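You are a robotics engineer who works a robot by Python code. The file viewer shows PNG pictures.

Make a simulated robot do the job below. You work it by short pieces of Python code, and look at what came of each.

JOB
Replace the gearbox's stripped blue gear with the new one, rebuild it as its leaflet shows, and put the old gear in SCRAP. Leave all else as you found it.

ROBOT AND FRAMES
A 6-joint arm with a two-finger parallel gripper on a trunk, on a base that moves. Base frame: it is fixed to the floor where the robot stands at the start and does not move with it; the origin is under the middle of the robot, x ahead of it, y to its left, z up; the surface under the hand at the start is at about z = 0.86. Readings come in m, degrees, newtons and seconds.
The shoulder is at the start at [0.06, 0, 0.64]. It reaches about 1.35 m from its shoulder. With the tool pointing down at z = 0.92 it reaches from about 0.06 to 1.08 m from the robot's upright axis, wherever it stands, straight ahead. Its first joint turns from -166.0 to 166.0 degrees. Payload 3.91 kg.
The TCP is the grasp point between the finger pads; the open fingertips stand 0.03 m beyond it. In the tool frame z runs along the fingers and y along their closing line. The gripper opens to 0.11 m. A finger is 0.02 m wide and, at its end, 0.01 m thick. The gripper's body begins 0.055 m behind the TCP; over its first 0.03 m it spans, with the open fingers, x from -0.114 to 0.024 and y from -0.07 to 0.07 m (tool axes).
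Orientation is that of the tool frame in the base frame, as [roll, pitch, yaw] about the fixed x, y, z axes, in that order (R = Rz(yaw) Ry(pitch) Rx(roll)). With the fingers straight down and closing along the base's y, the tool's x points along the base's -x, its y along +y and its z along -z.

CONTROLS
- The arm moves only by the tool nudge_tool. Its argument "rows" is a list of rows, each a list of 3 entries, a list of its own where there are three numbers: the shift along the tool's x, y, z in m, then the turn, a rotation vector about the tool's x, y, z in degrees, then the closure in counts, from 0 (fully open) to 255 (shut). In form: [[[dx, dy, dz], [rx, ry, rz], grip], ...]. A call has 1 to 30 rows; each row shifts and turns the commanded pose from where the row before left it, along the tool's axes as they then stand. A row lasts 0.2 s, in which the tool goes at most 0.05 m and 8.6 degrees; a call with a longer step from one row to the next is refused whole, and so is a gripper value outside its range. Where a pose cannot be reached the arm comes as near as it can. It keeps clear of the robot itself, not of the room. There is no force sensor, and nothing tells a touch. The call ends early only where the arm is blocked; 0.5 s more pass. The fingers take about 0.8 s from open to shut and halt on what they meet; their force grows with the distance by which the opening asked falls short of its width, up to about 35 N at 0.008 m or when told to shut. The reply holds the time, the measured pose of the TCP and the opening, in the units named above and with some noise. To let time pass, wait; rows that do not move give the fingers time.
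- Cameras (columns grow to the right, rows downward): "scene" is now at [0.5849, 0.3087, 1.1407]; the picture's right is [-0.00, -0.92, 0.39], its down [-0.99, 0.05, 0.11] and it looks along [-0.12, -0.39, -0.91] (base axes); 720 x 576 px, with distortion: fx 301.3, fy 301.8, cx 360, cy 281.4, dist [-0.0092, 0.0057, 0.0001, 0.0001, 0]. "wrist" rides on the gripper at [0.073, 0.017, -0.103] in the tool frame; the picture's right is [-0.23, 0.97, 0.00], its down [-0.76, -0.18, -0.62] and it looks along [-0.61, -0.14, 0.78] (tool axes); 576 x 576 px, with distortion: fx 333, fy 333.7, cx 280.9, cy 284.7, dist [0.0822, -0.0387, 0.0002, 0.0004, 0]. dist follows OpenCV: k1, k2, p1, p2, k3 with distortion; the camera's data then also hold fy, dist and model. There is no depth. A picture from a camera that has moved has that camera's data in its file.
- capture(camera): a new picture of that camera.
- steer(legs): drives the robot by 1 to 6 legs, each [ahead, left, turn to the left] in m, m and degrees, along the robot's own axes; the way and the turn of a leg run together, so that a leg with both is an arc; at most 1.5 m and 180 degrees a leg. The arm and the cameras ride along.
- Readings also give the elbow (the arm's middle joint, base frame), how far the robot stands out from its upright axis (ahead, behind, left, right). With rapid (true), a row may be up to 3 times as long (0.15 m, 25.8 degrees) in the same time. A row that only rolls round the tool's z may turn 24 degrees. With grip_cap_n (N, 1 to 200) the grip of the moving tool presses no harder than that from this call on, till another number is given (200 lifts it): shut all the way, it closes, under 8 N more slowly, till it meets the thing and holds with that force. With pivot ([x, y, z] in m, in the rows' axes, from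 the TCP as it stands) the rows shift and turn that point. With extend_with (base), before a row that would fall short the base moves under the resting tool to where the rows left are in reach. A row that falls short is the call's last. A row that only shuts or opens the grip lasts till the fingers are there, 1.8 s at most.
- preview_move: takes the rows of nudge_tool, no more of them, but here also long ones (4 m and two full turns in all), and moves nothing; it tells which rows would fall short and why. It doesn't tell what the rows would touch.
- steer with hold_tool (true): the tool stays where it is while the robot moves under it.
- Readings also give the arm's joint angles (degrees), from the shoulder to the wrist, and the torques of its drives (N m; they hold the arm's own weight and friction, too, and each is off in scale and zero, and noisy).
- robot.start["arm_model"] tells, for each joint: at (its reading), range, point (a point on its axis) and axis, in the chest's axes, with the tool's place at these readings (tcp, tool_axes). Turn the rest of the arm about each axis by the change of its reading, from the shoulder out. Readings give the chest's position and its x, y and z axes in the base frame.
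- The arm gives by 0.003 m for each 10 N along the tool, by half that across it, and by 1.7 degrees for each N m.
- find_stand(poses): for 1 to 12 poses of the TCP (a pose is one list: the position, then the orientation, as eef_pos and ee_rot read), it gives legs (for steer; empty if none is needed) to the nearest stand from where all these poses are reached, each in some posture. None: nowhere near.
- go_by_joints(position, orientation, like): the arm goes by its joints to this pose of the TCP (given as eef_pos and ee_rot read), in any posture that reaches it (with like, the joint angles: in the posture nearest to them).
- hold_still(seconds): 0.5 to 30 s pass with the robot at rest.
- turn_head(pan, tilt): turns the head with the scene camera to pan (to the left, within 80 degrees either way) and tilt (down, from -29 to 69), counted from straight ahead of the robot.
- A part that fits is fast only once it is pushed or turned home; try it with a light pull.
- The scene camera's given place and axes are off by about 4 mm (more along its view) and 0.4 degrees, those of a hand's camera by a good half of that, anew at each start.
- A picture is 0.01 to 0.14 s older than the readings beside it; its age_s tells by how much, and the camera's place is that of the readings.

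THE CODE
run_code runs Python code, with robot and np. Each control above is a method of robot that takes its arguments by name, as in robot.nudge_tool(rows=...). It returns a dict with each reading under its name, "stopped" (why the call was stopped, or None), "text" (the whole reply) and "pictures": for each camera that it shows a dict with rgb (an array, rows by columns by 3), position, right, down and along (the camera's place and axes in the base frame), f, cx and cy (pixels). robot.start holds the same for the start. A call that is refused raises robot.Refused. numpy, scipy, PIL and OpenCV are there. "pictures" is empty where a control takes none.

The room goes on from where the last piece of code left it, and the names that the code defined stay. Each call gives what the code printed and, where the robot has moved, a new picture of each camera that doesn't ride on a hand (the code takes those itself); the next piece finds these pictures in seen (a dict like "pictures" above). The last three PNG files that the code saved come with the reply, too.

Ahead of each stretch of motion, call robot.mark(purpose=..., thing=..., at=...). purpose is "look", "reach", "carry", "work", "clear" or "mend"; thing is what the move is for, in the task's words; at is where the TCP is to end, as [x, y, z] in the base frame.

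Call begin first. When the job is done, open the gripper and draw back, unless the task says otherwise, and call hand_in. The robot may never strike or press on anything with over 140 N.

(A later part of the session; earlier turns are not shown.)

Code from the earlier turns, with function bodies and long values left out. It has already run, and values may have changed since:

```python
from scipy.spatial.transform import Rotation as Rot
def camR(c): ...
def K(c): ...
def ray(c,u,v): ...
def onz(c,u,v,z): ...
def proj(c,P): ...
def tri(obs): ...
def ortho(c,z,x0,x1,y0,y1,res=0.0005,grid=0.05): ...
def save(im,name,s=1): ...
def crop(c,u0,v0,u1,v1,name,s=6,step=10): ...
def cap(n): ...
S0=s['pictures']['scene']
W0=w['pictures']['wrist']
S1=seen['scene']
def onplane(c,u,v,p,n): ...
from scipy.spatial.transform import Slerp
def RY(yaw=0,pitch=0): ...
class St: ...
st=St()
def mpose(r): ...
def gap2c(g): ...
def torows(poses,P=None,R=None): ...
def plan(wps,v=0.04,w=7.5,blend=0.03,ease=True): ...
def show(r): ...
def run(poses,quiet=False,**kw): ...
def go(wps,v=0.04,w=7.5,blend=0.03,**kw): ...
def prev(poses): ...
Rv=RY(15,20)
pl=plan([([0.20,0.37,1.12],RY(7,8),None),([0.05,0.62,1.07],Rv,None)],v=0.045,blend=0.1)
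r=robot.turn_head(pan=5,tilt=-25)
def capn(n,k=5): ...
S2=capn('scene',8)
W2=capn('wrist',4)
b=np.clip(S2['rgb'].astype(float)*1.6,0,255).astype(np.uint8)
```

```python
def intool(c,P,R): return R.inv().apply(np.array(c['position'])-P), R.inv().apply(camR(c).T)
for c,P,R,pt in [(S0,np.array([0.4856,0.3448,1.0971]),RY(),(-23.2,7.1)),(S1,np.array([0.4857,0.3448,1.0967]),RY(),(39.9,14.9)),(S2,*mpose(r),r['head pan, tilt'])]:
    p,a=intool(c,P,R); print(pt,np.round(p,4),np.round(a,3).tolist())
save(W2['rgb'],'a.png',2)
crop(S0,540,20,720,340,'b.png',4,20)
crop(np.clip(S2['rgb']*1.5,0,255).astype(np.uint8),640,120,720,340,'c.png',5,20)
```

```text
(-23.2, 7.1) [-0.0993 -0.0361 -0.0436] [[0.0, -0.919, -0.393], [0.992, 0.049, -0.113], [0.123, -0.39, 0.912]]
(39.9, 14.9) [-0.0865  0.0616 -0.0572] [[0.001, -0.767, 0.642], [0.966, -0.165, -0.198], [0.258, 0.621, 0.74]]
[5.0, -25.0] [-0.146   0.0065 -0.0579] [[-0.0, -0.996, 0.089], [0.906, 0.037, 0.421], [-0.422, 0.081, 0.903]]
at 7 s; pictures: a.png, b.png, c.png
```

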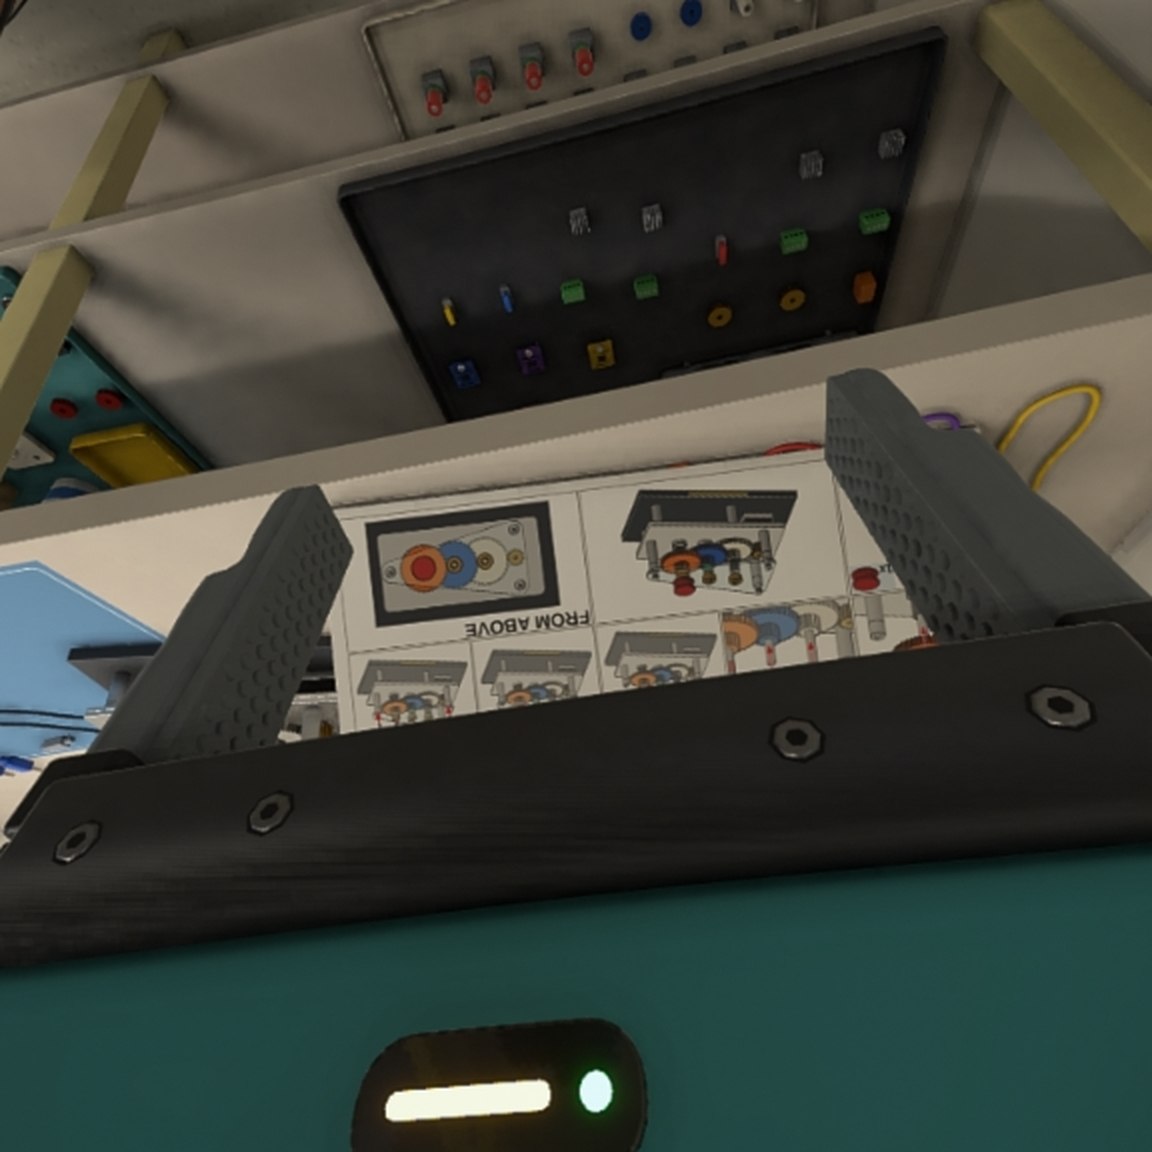

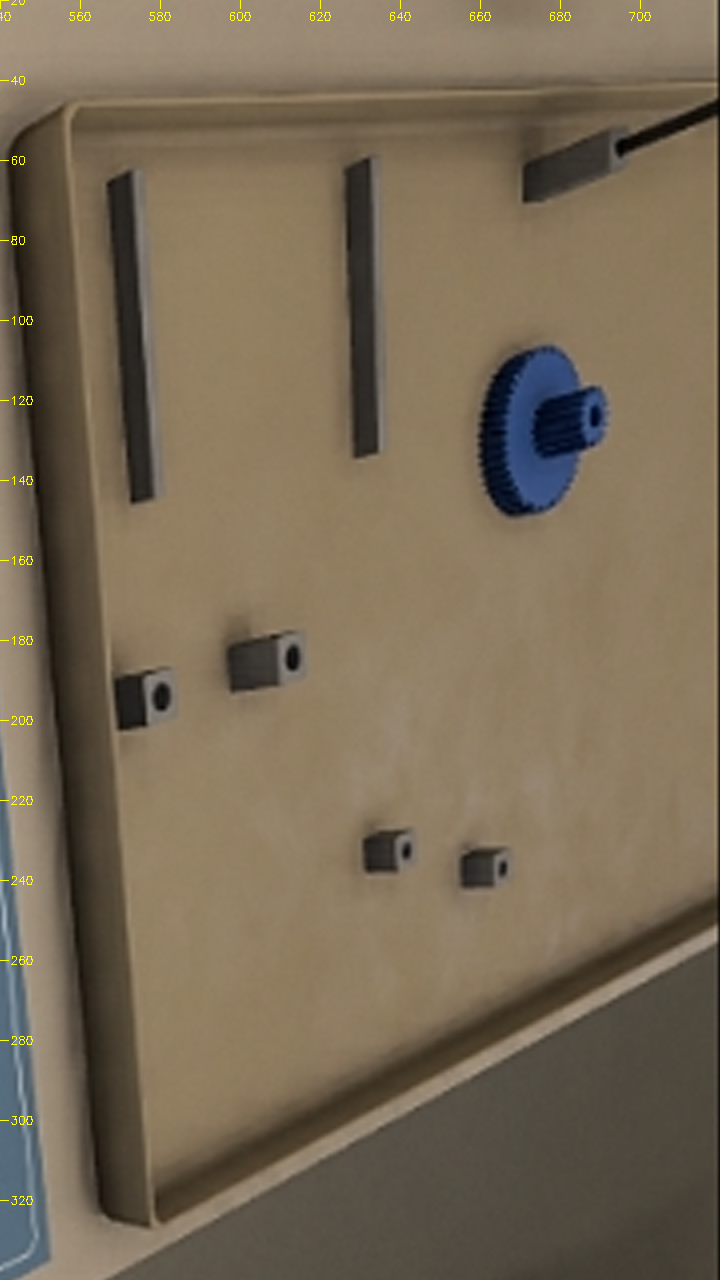

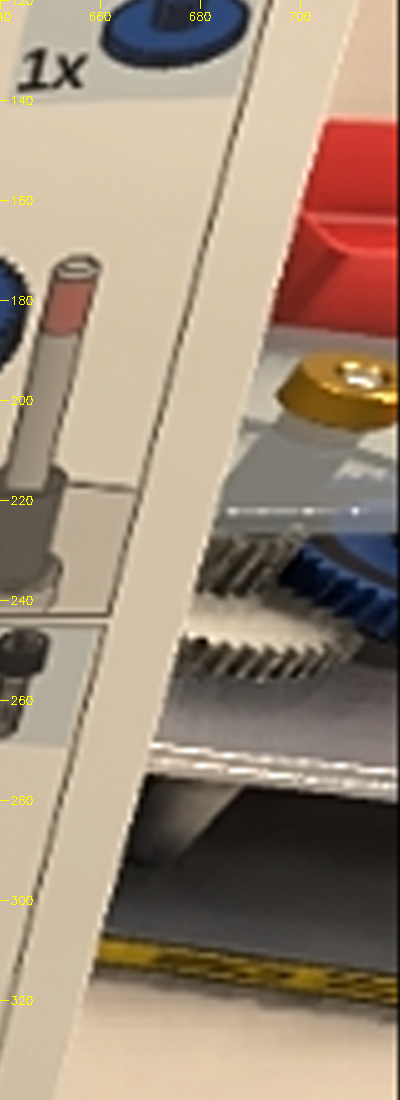

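```python
DB={}
def readings(): return robot.capture(camera='wrist')
def snap(name,k=4,cams=('scene','wrist')):
    out={}
    for n in cams:
        c=capn(n,k); c['cam']=n; c['cmdP']=st.P.copy(); c['cmdR']=st.R; c['name']=name+n[0]; c['meas']=mpose(st.last); DB[name+n[0]]=c; out[n]=c
    return [out[n] for n in cams]
for n,c,cam in [('0s',S0,'scene'),('0w',W0,'wrist'),('1s',S1,'scene'),('2s',S2,'scene'),('2w',W2,'wrist')]:
    c=dict(c); c['cam']=cam; c['name']=n; DB[n]=c
robot.mark(purpose='reach',thing='red drum',at=[0.55,0.316,1.02])
r=go([([0.19,0.36,1.11],RY(5,6),None),([0.34,0.345,1.09],RY(),None)],v=0.045,blend=0.09)
S,W=snap('3')
save(S['rgb'],'a.png',2); save(W['rgb'],'b.png',2)
print(robot.capture(camera='wrist').keys())
```

```text
t 9.9 pos [0.3402 0.3459 1.0903] rot [-179.9, -0.1, 179.9] gap 0.11 stopped None | meas-cmd mm [0.2 0.9 0.3] deg [-0.1  0.1 -0.1]
   q [-51.1, -14.3, 0.0, 101.6, 0.0, 92.8, 51.2] tau [-0.71, -12.94, -0.46, -18.21, 0.09, -0.44, 0.07]
dict_keys(['stopped', 'text', 'taken', 'pictures'])
at 10 s; pictures: scene, a.png, b.png
```

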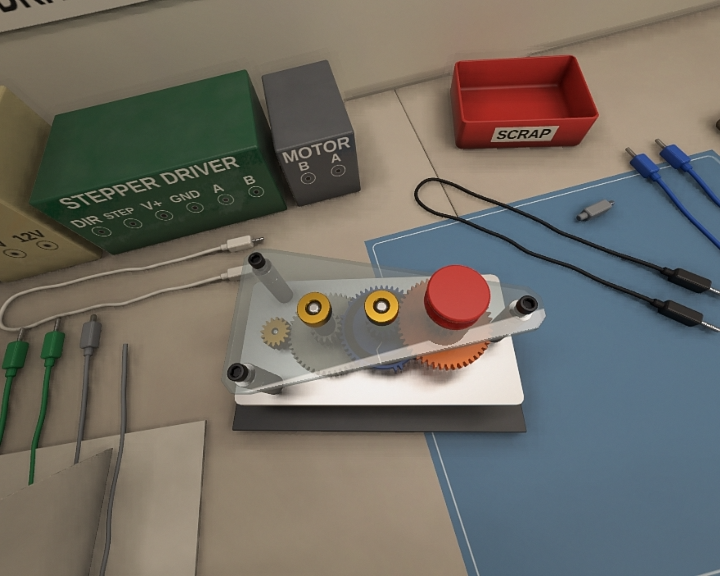

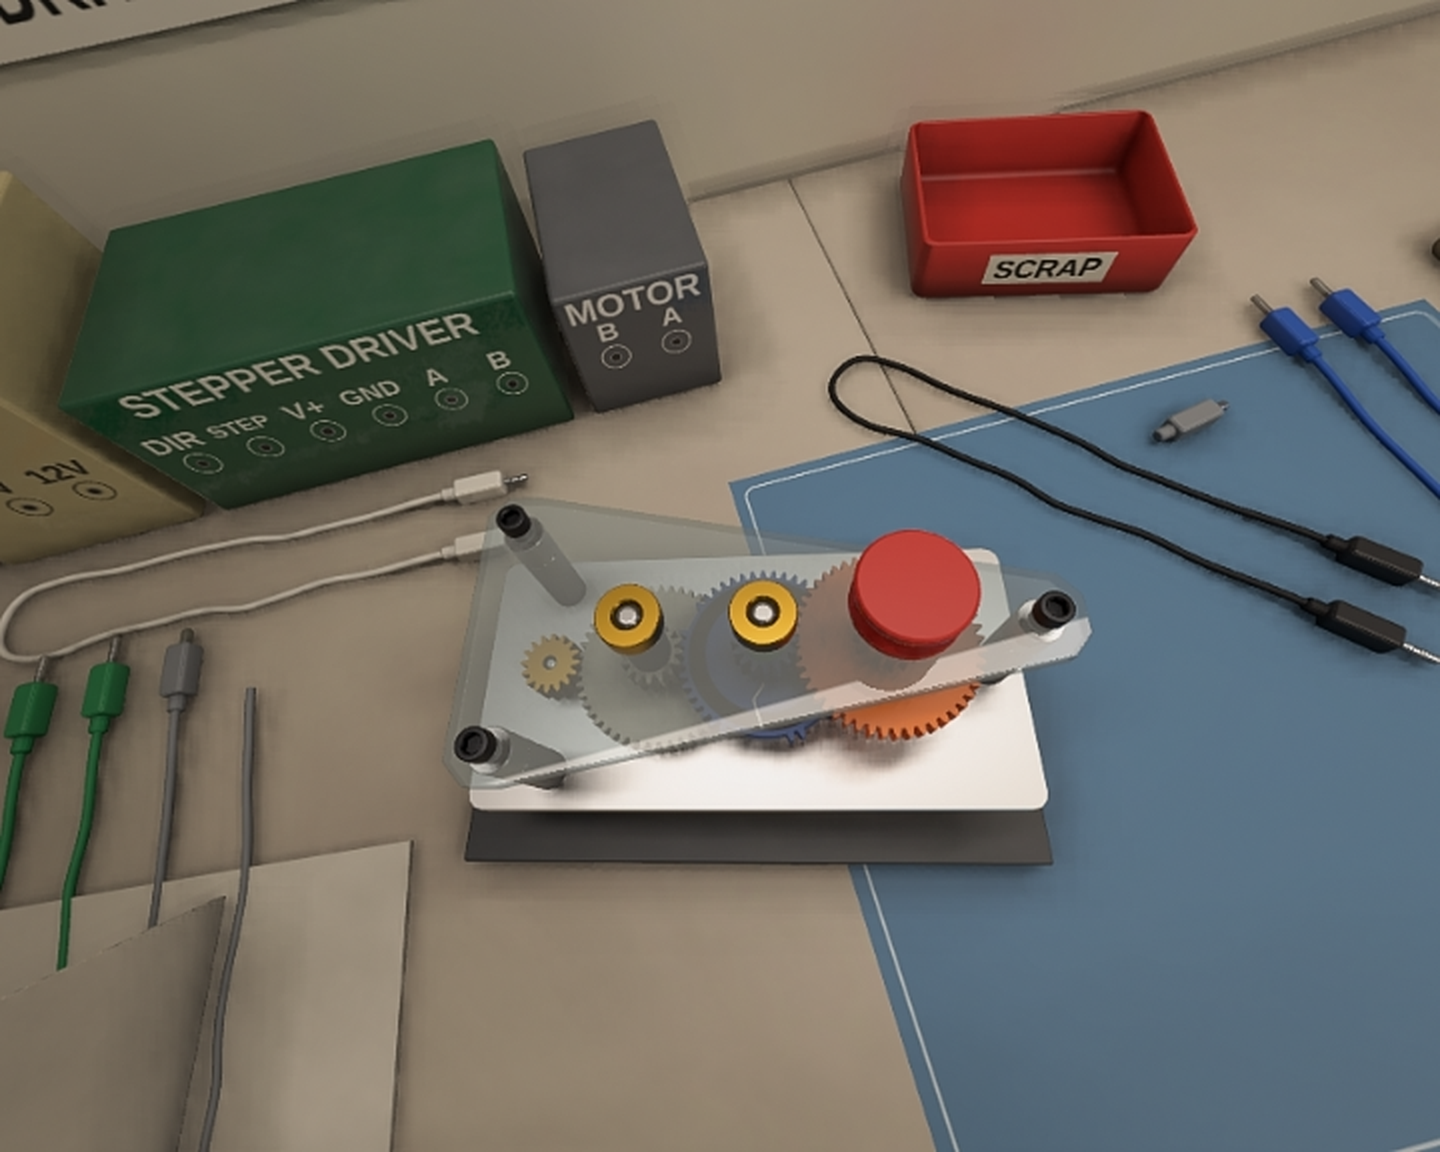

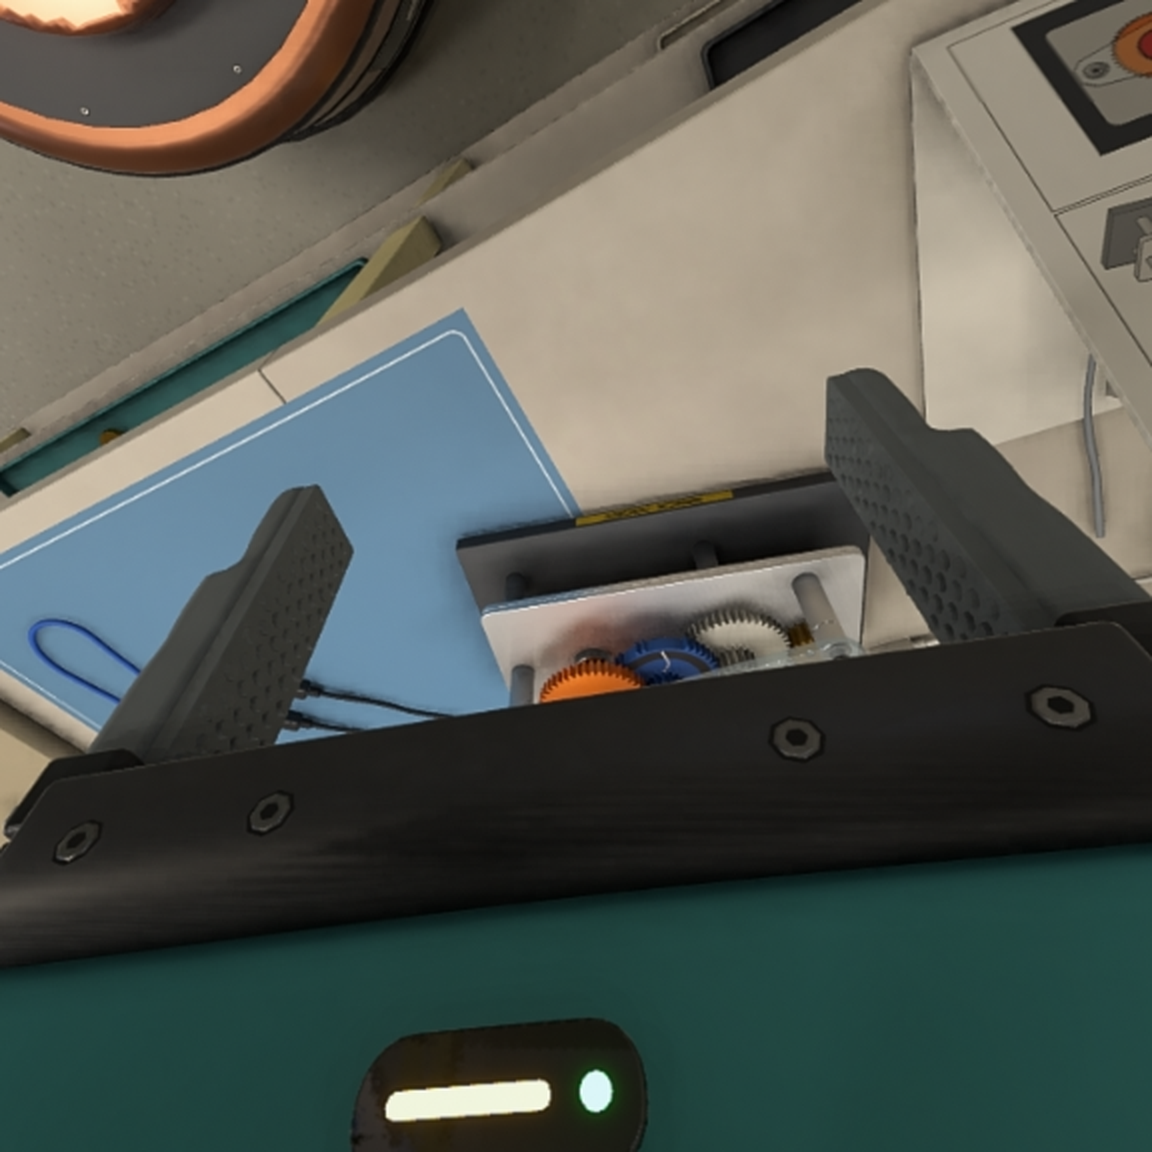

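```python
for i in range(4):
    c=cap('wrist'); print(c['position'],c['along'],c['right'])
print(robot.capture(camera='wrist')['taken'])
crop(DB['3s'],215,235,400,440,'a.png',6)
crop(DB['3s'],370,235,555,440,'b.png',6)
crop(DB['0w'],170,70,455,300,'c.png',5)
```

```text
[0.2661 0.363  1.1943] [ 0.6057 -0.1435 -0.7827] [ 0.2286  0.9735 -0.0016]
[0.2661 0.363  1.1943] [ 0.6057 -0.1435 -0.7827] [ 0.2286  0.9735 -0.0016]
[0.2661 0.363  1.1943] [ 0.6057 -0.1435 -0.7827] [ 0.2286  0.9735 -0.0016]
[0.2661 0.363  1.1943] [ 0.6057 -0.1435 -0.7827] [ 0.2286  0.9735 -0.0016]
at 10 s; pictures: a.png, b.png, c.png
```

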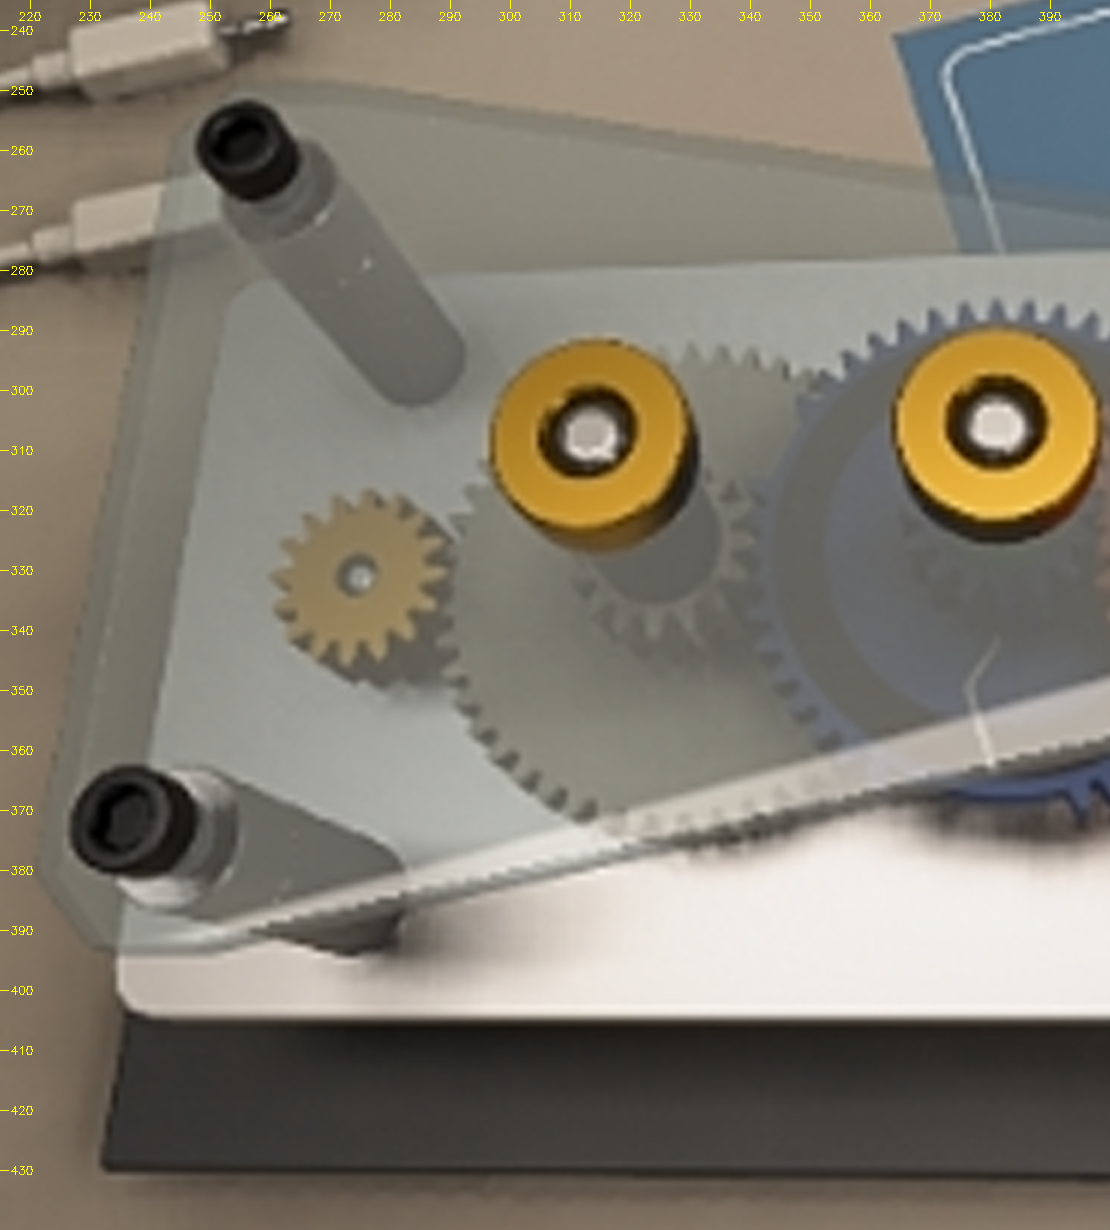

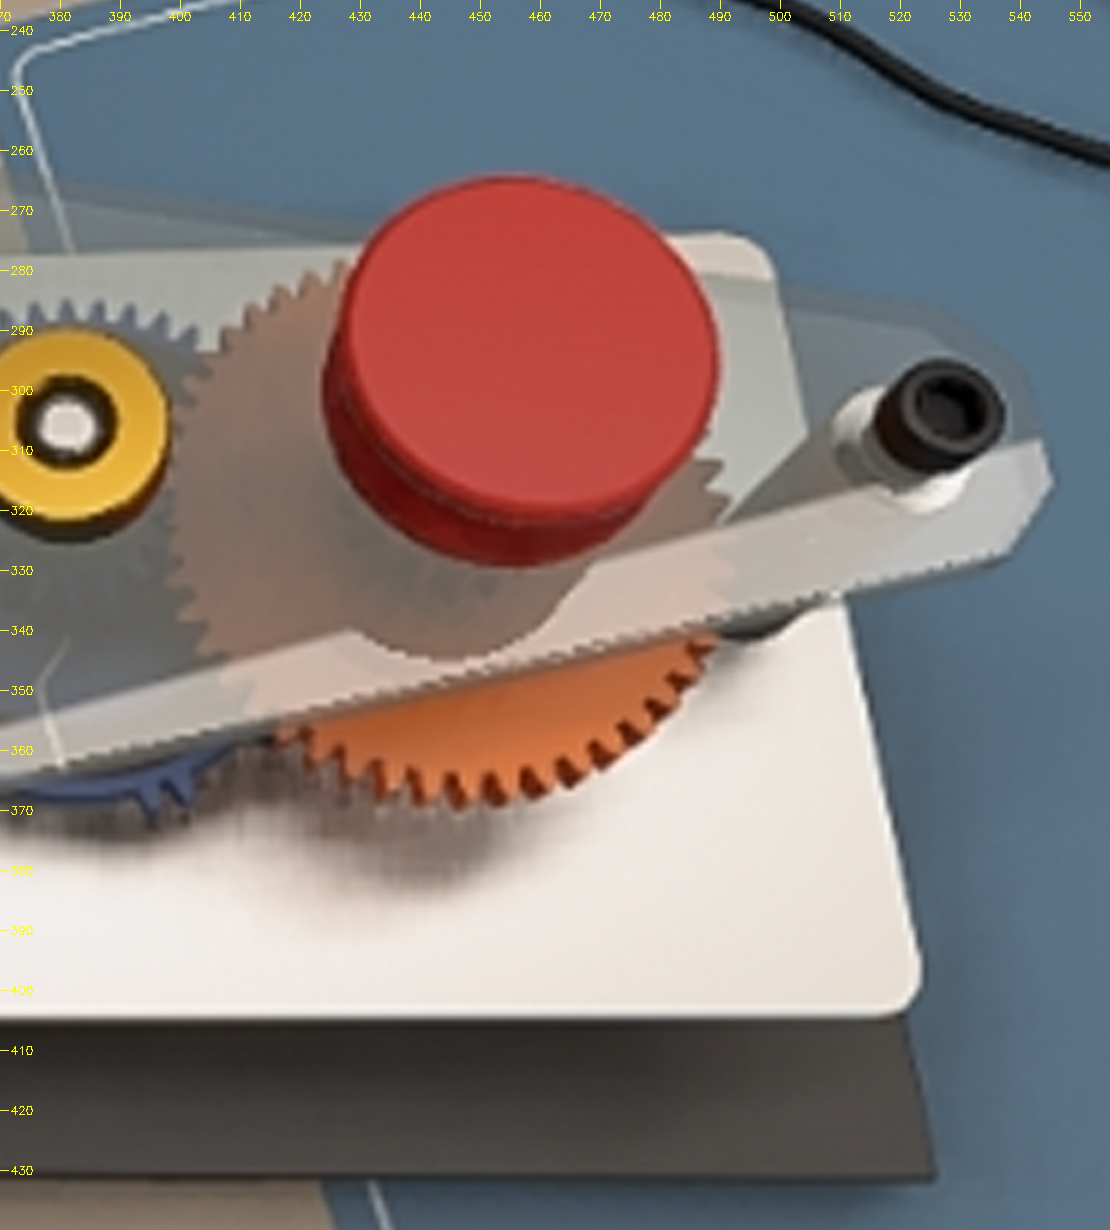

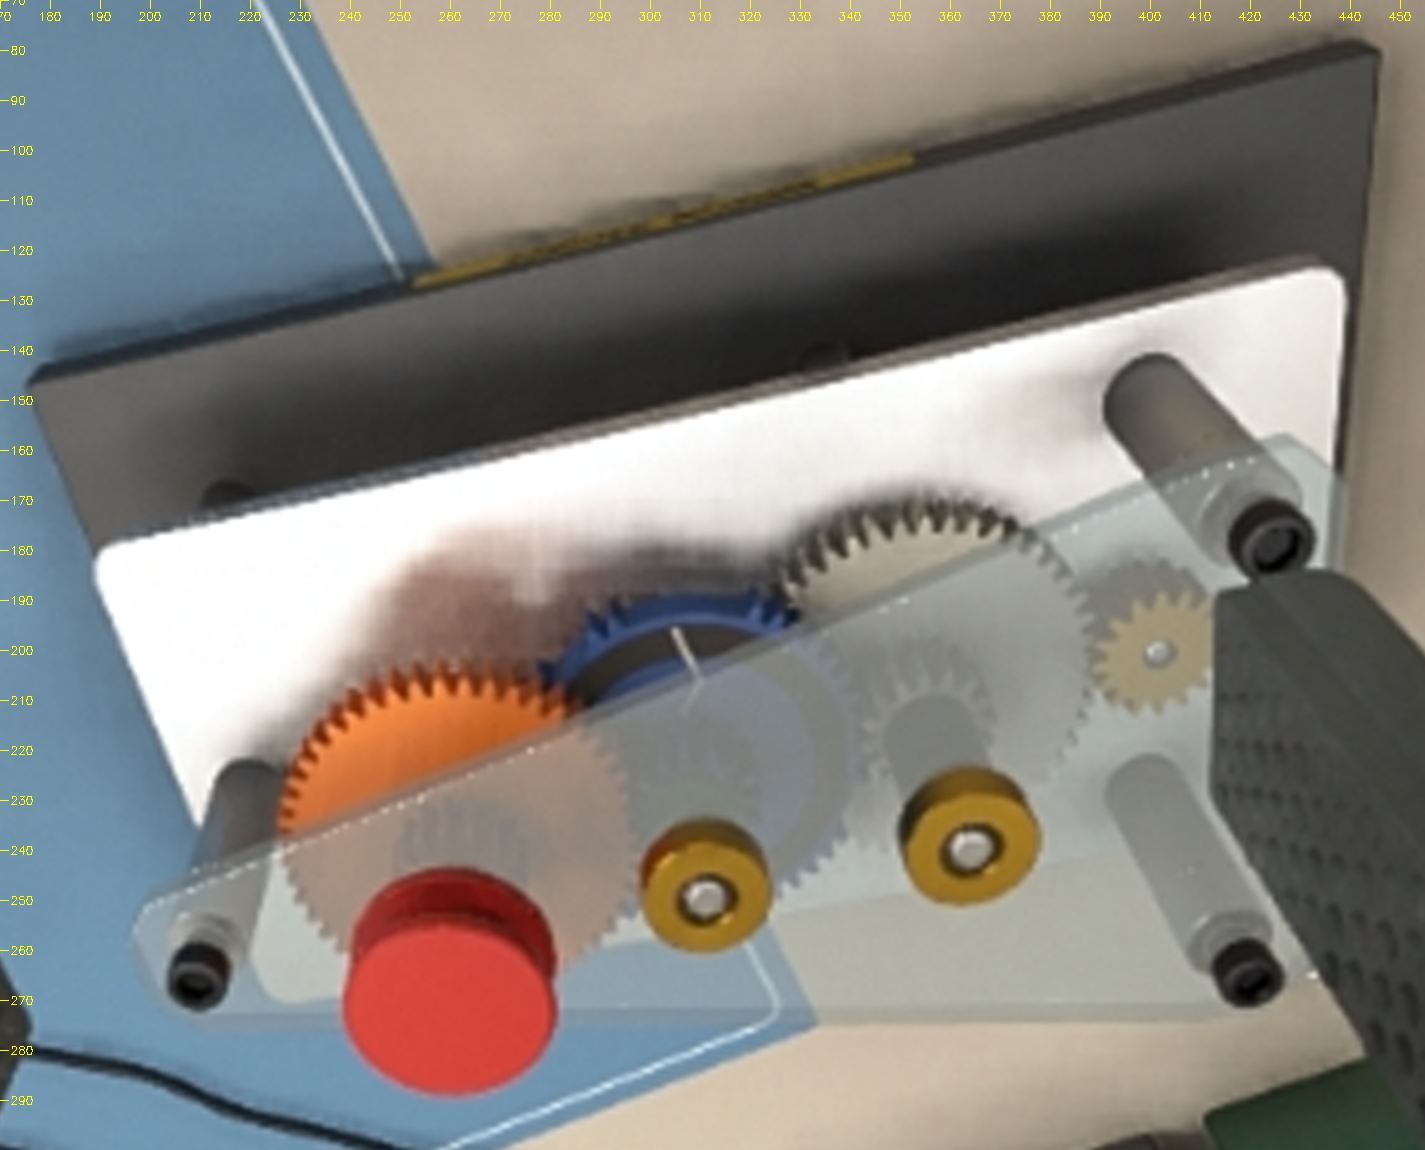

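```python
robot.mark(purpose='reach',thing='red drum',at=[0.55,0.316,1.06])
r=robot.turn_head(pan=0,tilt=18); st.last=r; print(r['head pan, tilt'], r['stands out'])
S,W=snap('4')
print(intool(S,*mpose(r)))
r=go([([0.55,0.316,1.065],RY(-90),gap2c(0.056))],v=0.04)
print(r['text'])
S,W=snap('5')
save(DB['4s']['rgb'],'a.png',1.5);save(S['rgb'],'b.png',2); save(W['rgb'],'c.png',2)
```

```text
[0.0, 18.0] [0.458, 0.305, 0.416, 0.305]
(array([-8.01998778e-02,  7.87140961e-05, -3.51001908e-02]), array([[-6.36015499e-04, -9.99999740e-01,  3.38470197e-04],
       [ 9.51290534e-01, -7.09384383e-04, -3.08295014e-01],
       [ 3.08295174e-01,  1.25903087e-04,  9.51290739e-01]]))
t 14.9 pos [0.5499 0.3153 1.0664] rot [-180.0, -0.2, 90.1] gap 0.0562 stopped None | meas-cmd mm [-0.1 -0.7  1.4] deg [0.2 0.  0.1]
   q [-32.8, -1.4, 0.0, 92.0, 0.1, 89.2, 122.8] tau [-0.46, -30.19, 0.12, -17.56, 0.11, -0.18, -0.01]
t: 14.9
eef_pos: [0.5499, 0.3153, 1.0664]
ee_rot: [-180.0, -0.2, 90.1]
finger_gap: 0.0562
joint angles: [-32.8, -1.4, 0.0, 92.0, 0.1, 89.2, 122.8]
joint torques: [-0.46, -30.19, 0.12, -17.56, 0.11, -0.18, -0.01]
elbow: [0.0882, 0.0169, 1.2335]
joints allow a turn about the tool's z of: [50.0, -290.0]
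robot x, y, heading: [-0.0022, -0.0007, -0.0]
stands out: [0.607, 0.305, 0.417, 0.305]
chest position: [0.0624, -0.0005, 0.6393]
chest axes: [[1.0, 0.0, -0.0026], [0.0, 1.0, -0.0011], [0.0026, 0.0011, 1.0]]
head pan, tilt: [0.0, 18.0]
at 15 s; pictures: scene, a.png, b.png, c.png
```

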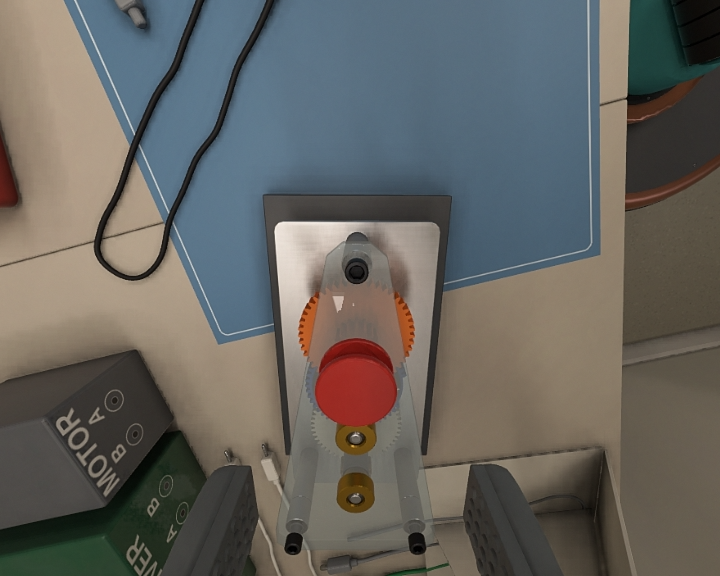

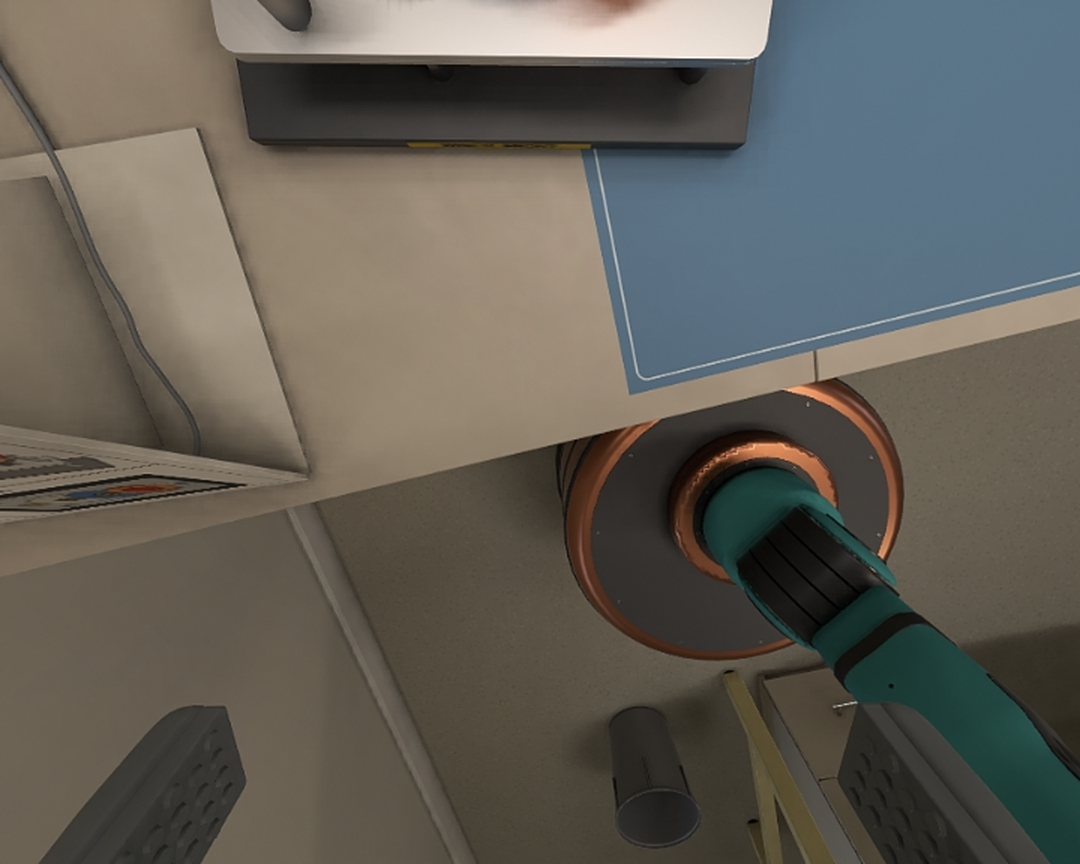

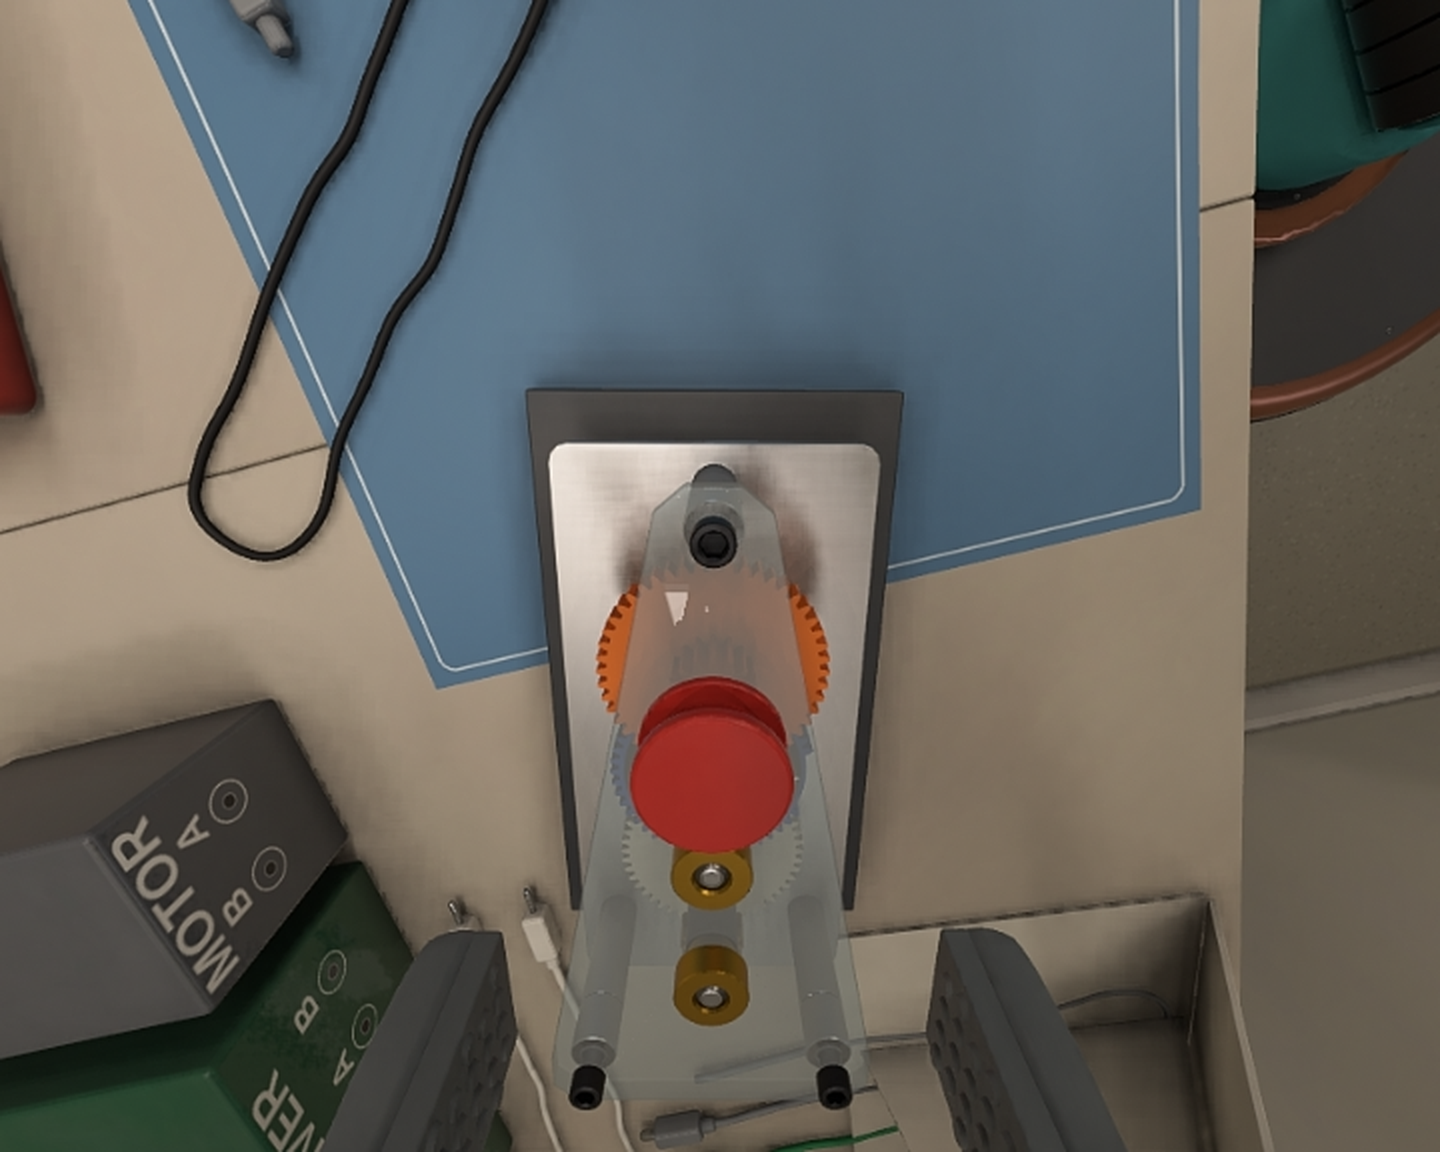

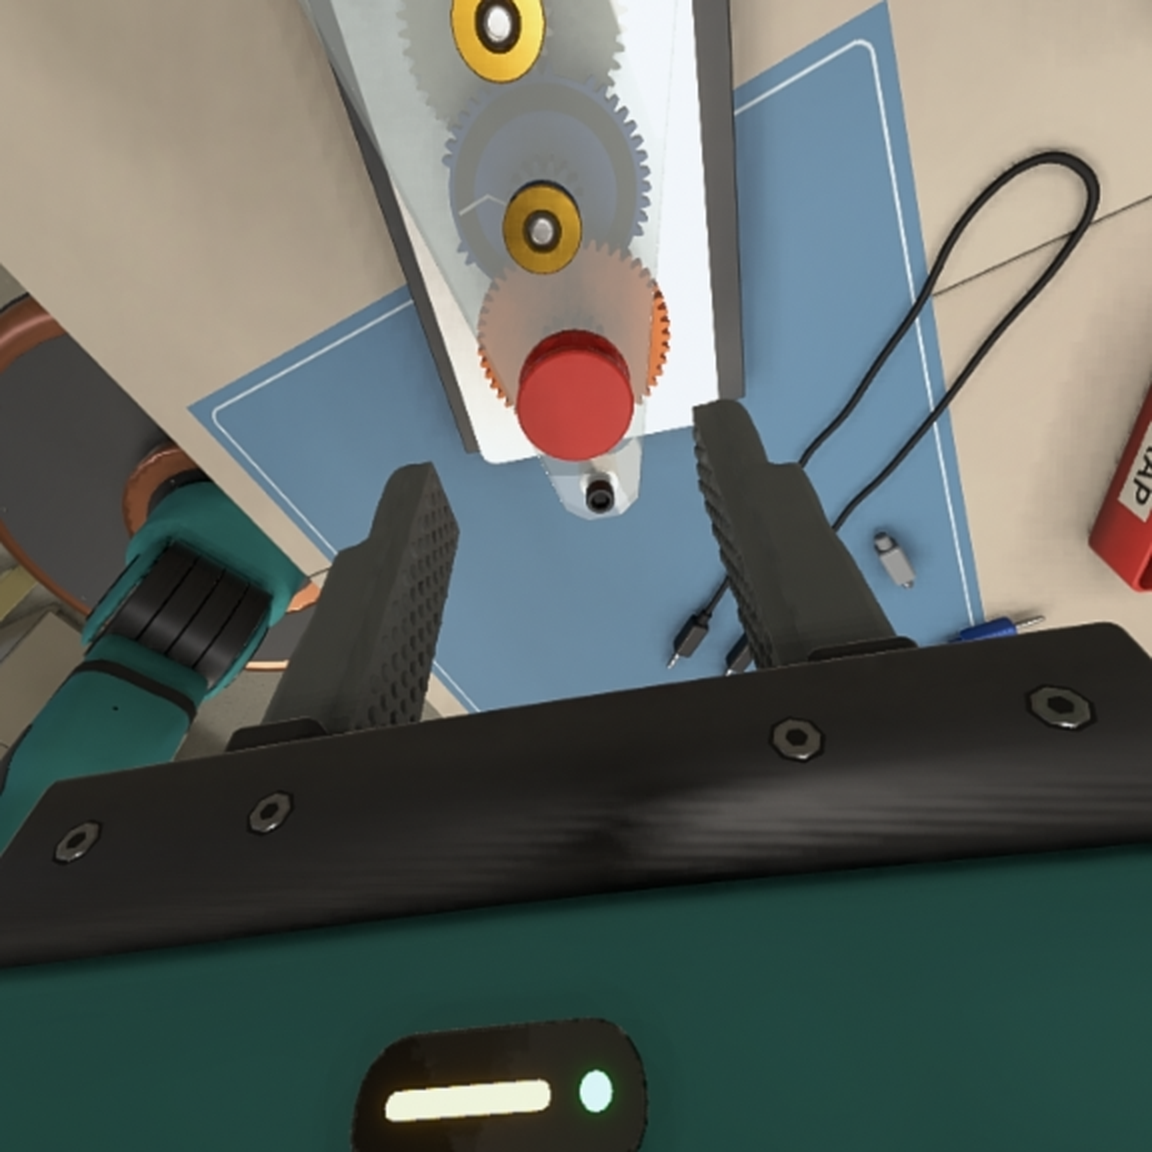

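```python
DB['0w']['meas']=DB['0s']['meas']=mpose(robot.start)
DB['2w']['meas']=DB['2s']['meas']=(np.array([0.0505,0.621,1.0715]),Rot.from_euler('xyz',[179.9,20.1,-165.2],degrees=True))
DB['1s']['meas']=(np.array([0.4857,0.3448,1.0967]),RY())
for n in ['0w','2w','3w','4w','5w','2s','3s','4s','5s']:
    c=DB[n]; p,a=intool(c,*c['meas']); print(n,np.round(p*1000,1),np.round(a[2],4),np.round(a[0],4), c['position'],c['meas'][0])
crop(DB['5s'],255,185,465,440,'a.png',5)
crop(DB['5s'],270,400,445,570,'b.png',7)
crop(DB['5w'],200,0,385,270,'c.png',5)
```

```text
0w [  71.7   17.8 -101.6] [-0.6055 -0.142   0.7831] [-0.2265  0.974   0.0016] [0.4137 0.3624 1.1986] [0.4856 0.3448 1.0971]
2w [  75.1   16.7 -101.9] [-0.6061 -0.1398  0.783 ] [-0.2273  0.9738 -0.002 ] [-0.0558  0.61    1.1414] [0.0505 0.621  1.0715]
3w [  74.3   16.8 -103.9] [-0.6073 -0.1411  0.7819] [-2.270e-01  9.739e-01 -5.000e-04] [0.2661 0.363  1.1943] [0.3402 0.3459 1.0903]
4w [  73.9   16.3 -102.1] [-0.6053 -0.1412  0.7834] [-2.272e-01  9.739e-01 -1.000e-04] [0.2672 0.362  1.1937] [0.3411 0.3454 1.0916]
5w [  73.8   17.8 -102.4] [-0.6069 -0.1438  0.7817] [-2.296e-01  9.733e-01  8.000e-04] [0.5676 0.3888 1.1691] [0.5499 0.3153 1.0664]
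2s [-146.     6.4  -58. ] [-0.4223  0.0809  0.9028] [-3.00e-04 -9.96e-01  8.91e-02] [0.1622 0.657  1.1762] [0.0505 0.621  1.0715]
3s [-145.7    6.   -59.6] [-0.4234  0.0798  0.9024] [-7.000e-04 -9.961e-01  8.780e-02] [0.486  0.3517 1.1496] [0.3402 0.3459 1.0903]
4s [-80.2   0.1 -35.1] [3.083e-01 1.000e-04 9.513e-01] [-6.e-04 -1.e+00  3.e-04] [0.4213 0.3454 1.1267] [0.3411 0.3454 1.0916]
5s [-79.9   0.2 -35.7] [ 3.068e-01 -7.000e-04  9.518e-01] [ 0.002  -1.     -0.0014] [0.5502 0.2353 1.1018] [0.5499 0.3153 1.0664]
at 15 s; pictures: a.png, b.png, c.png
```

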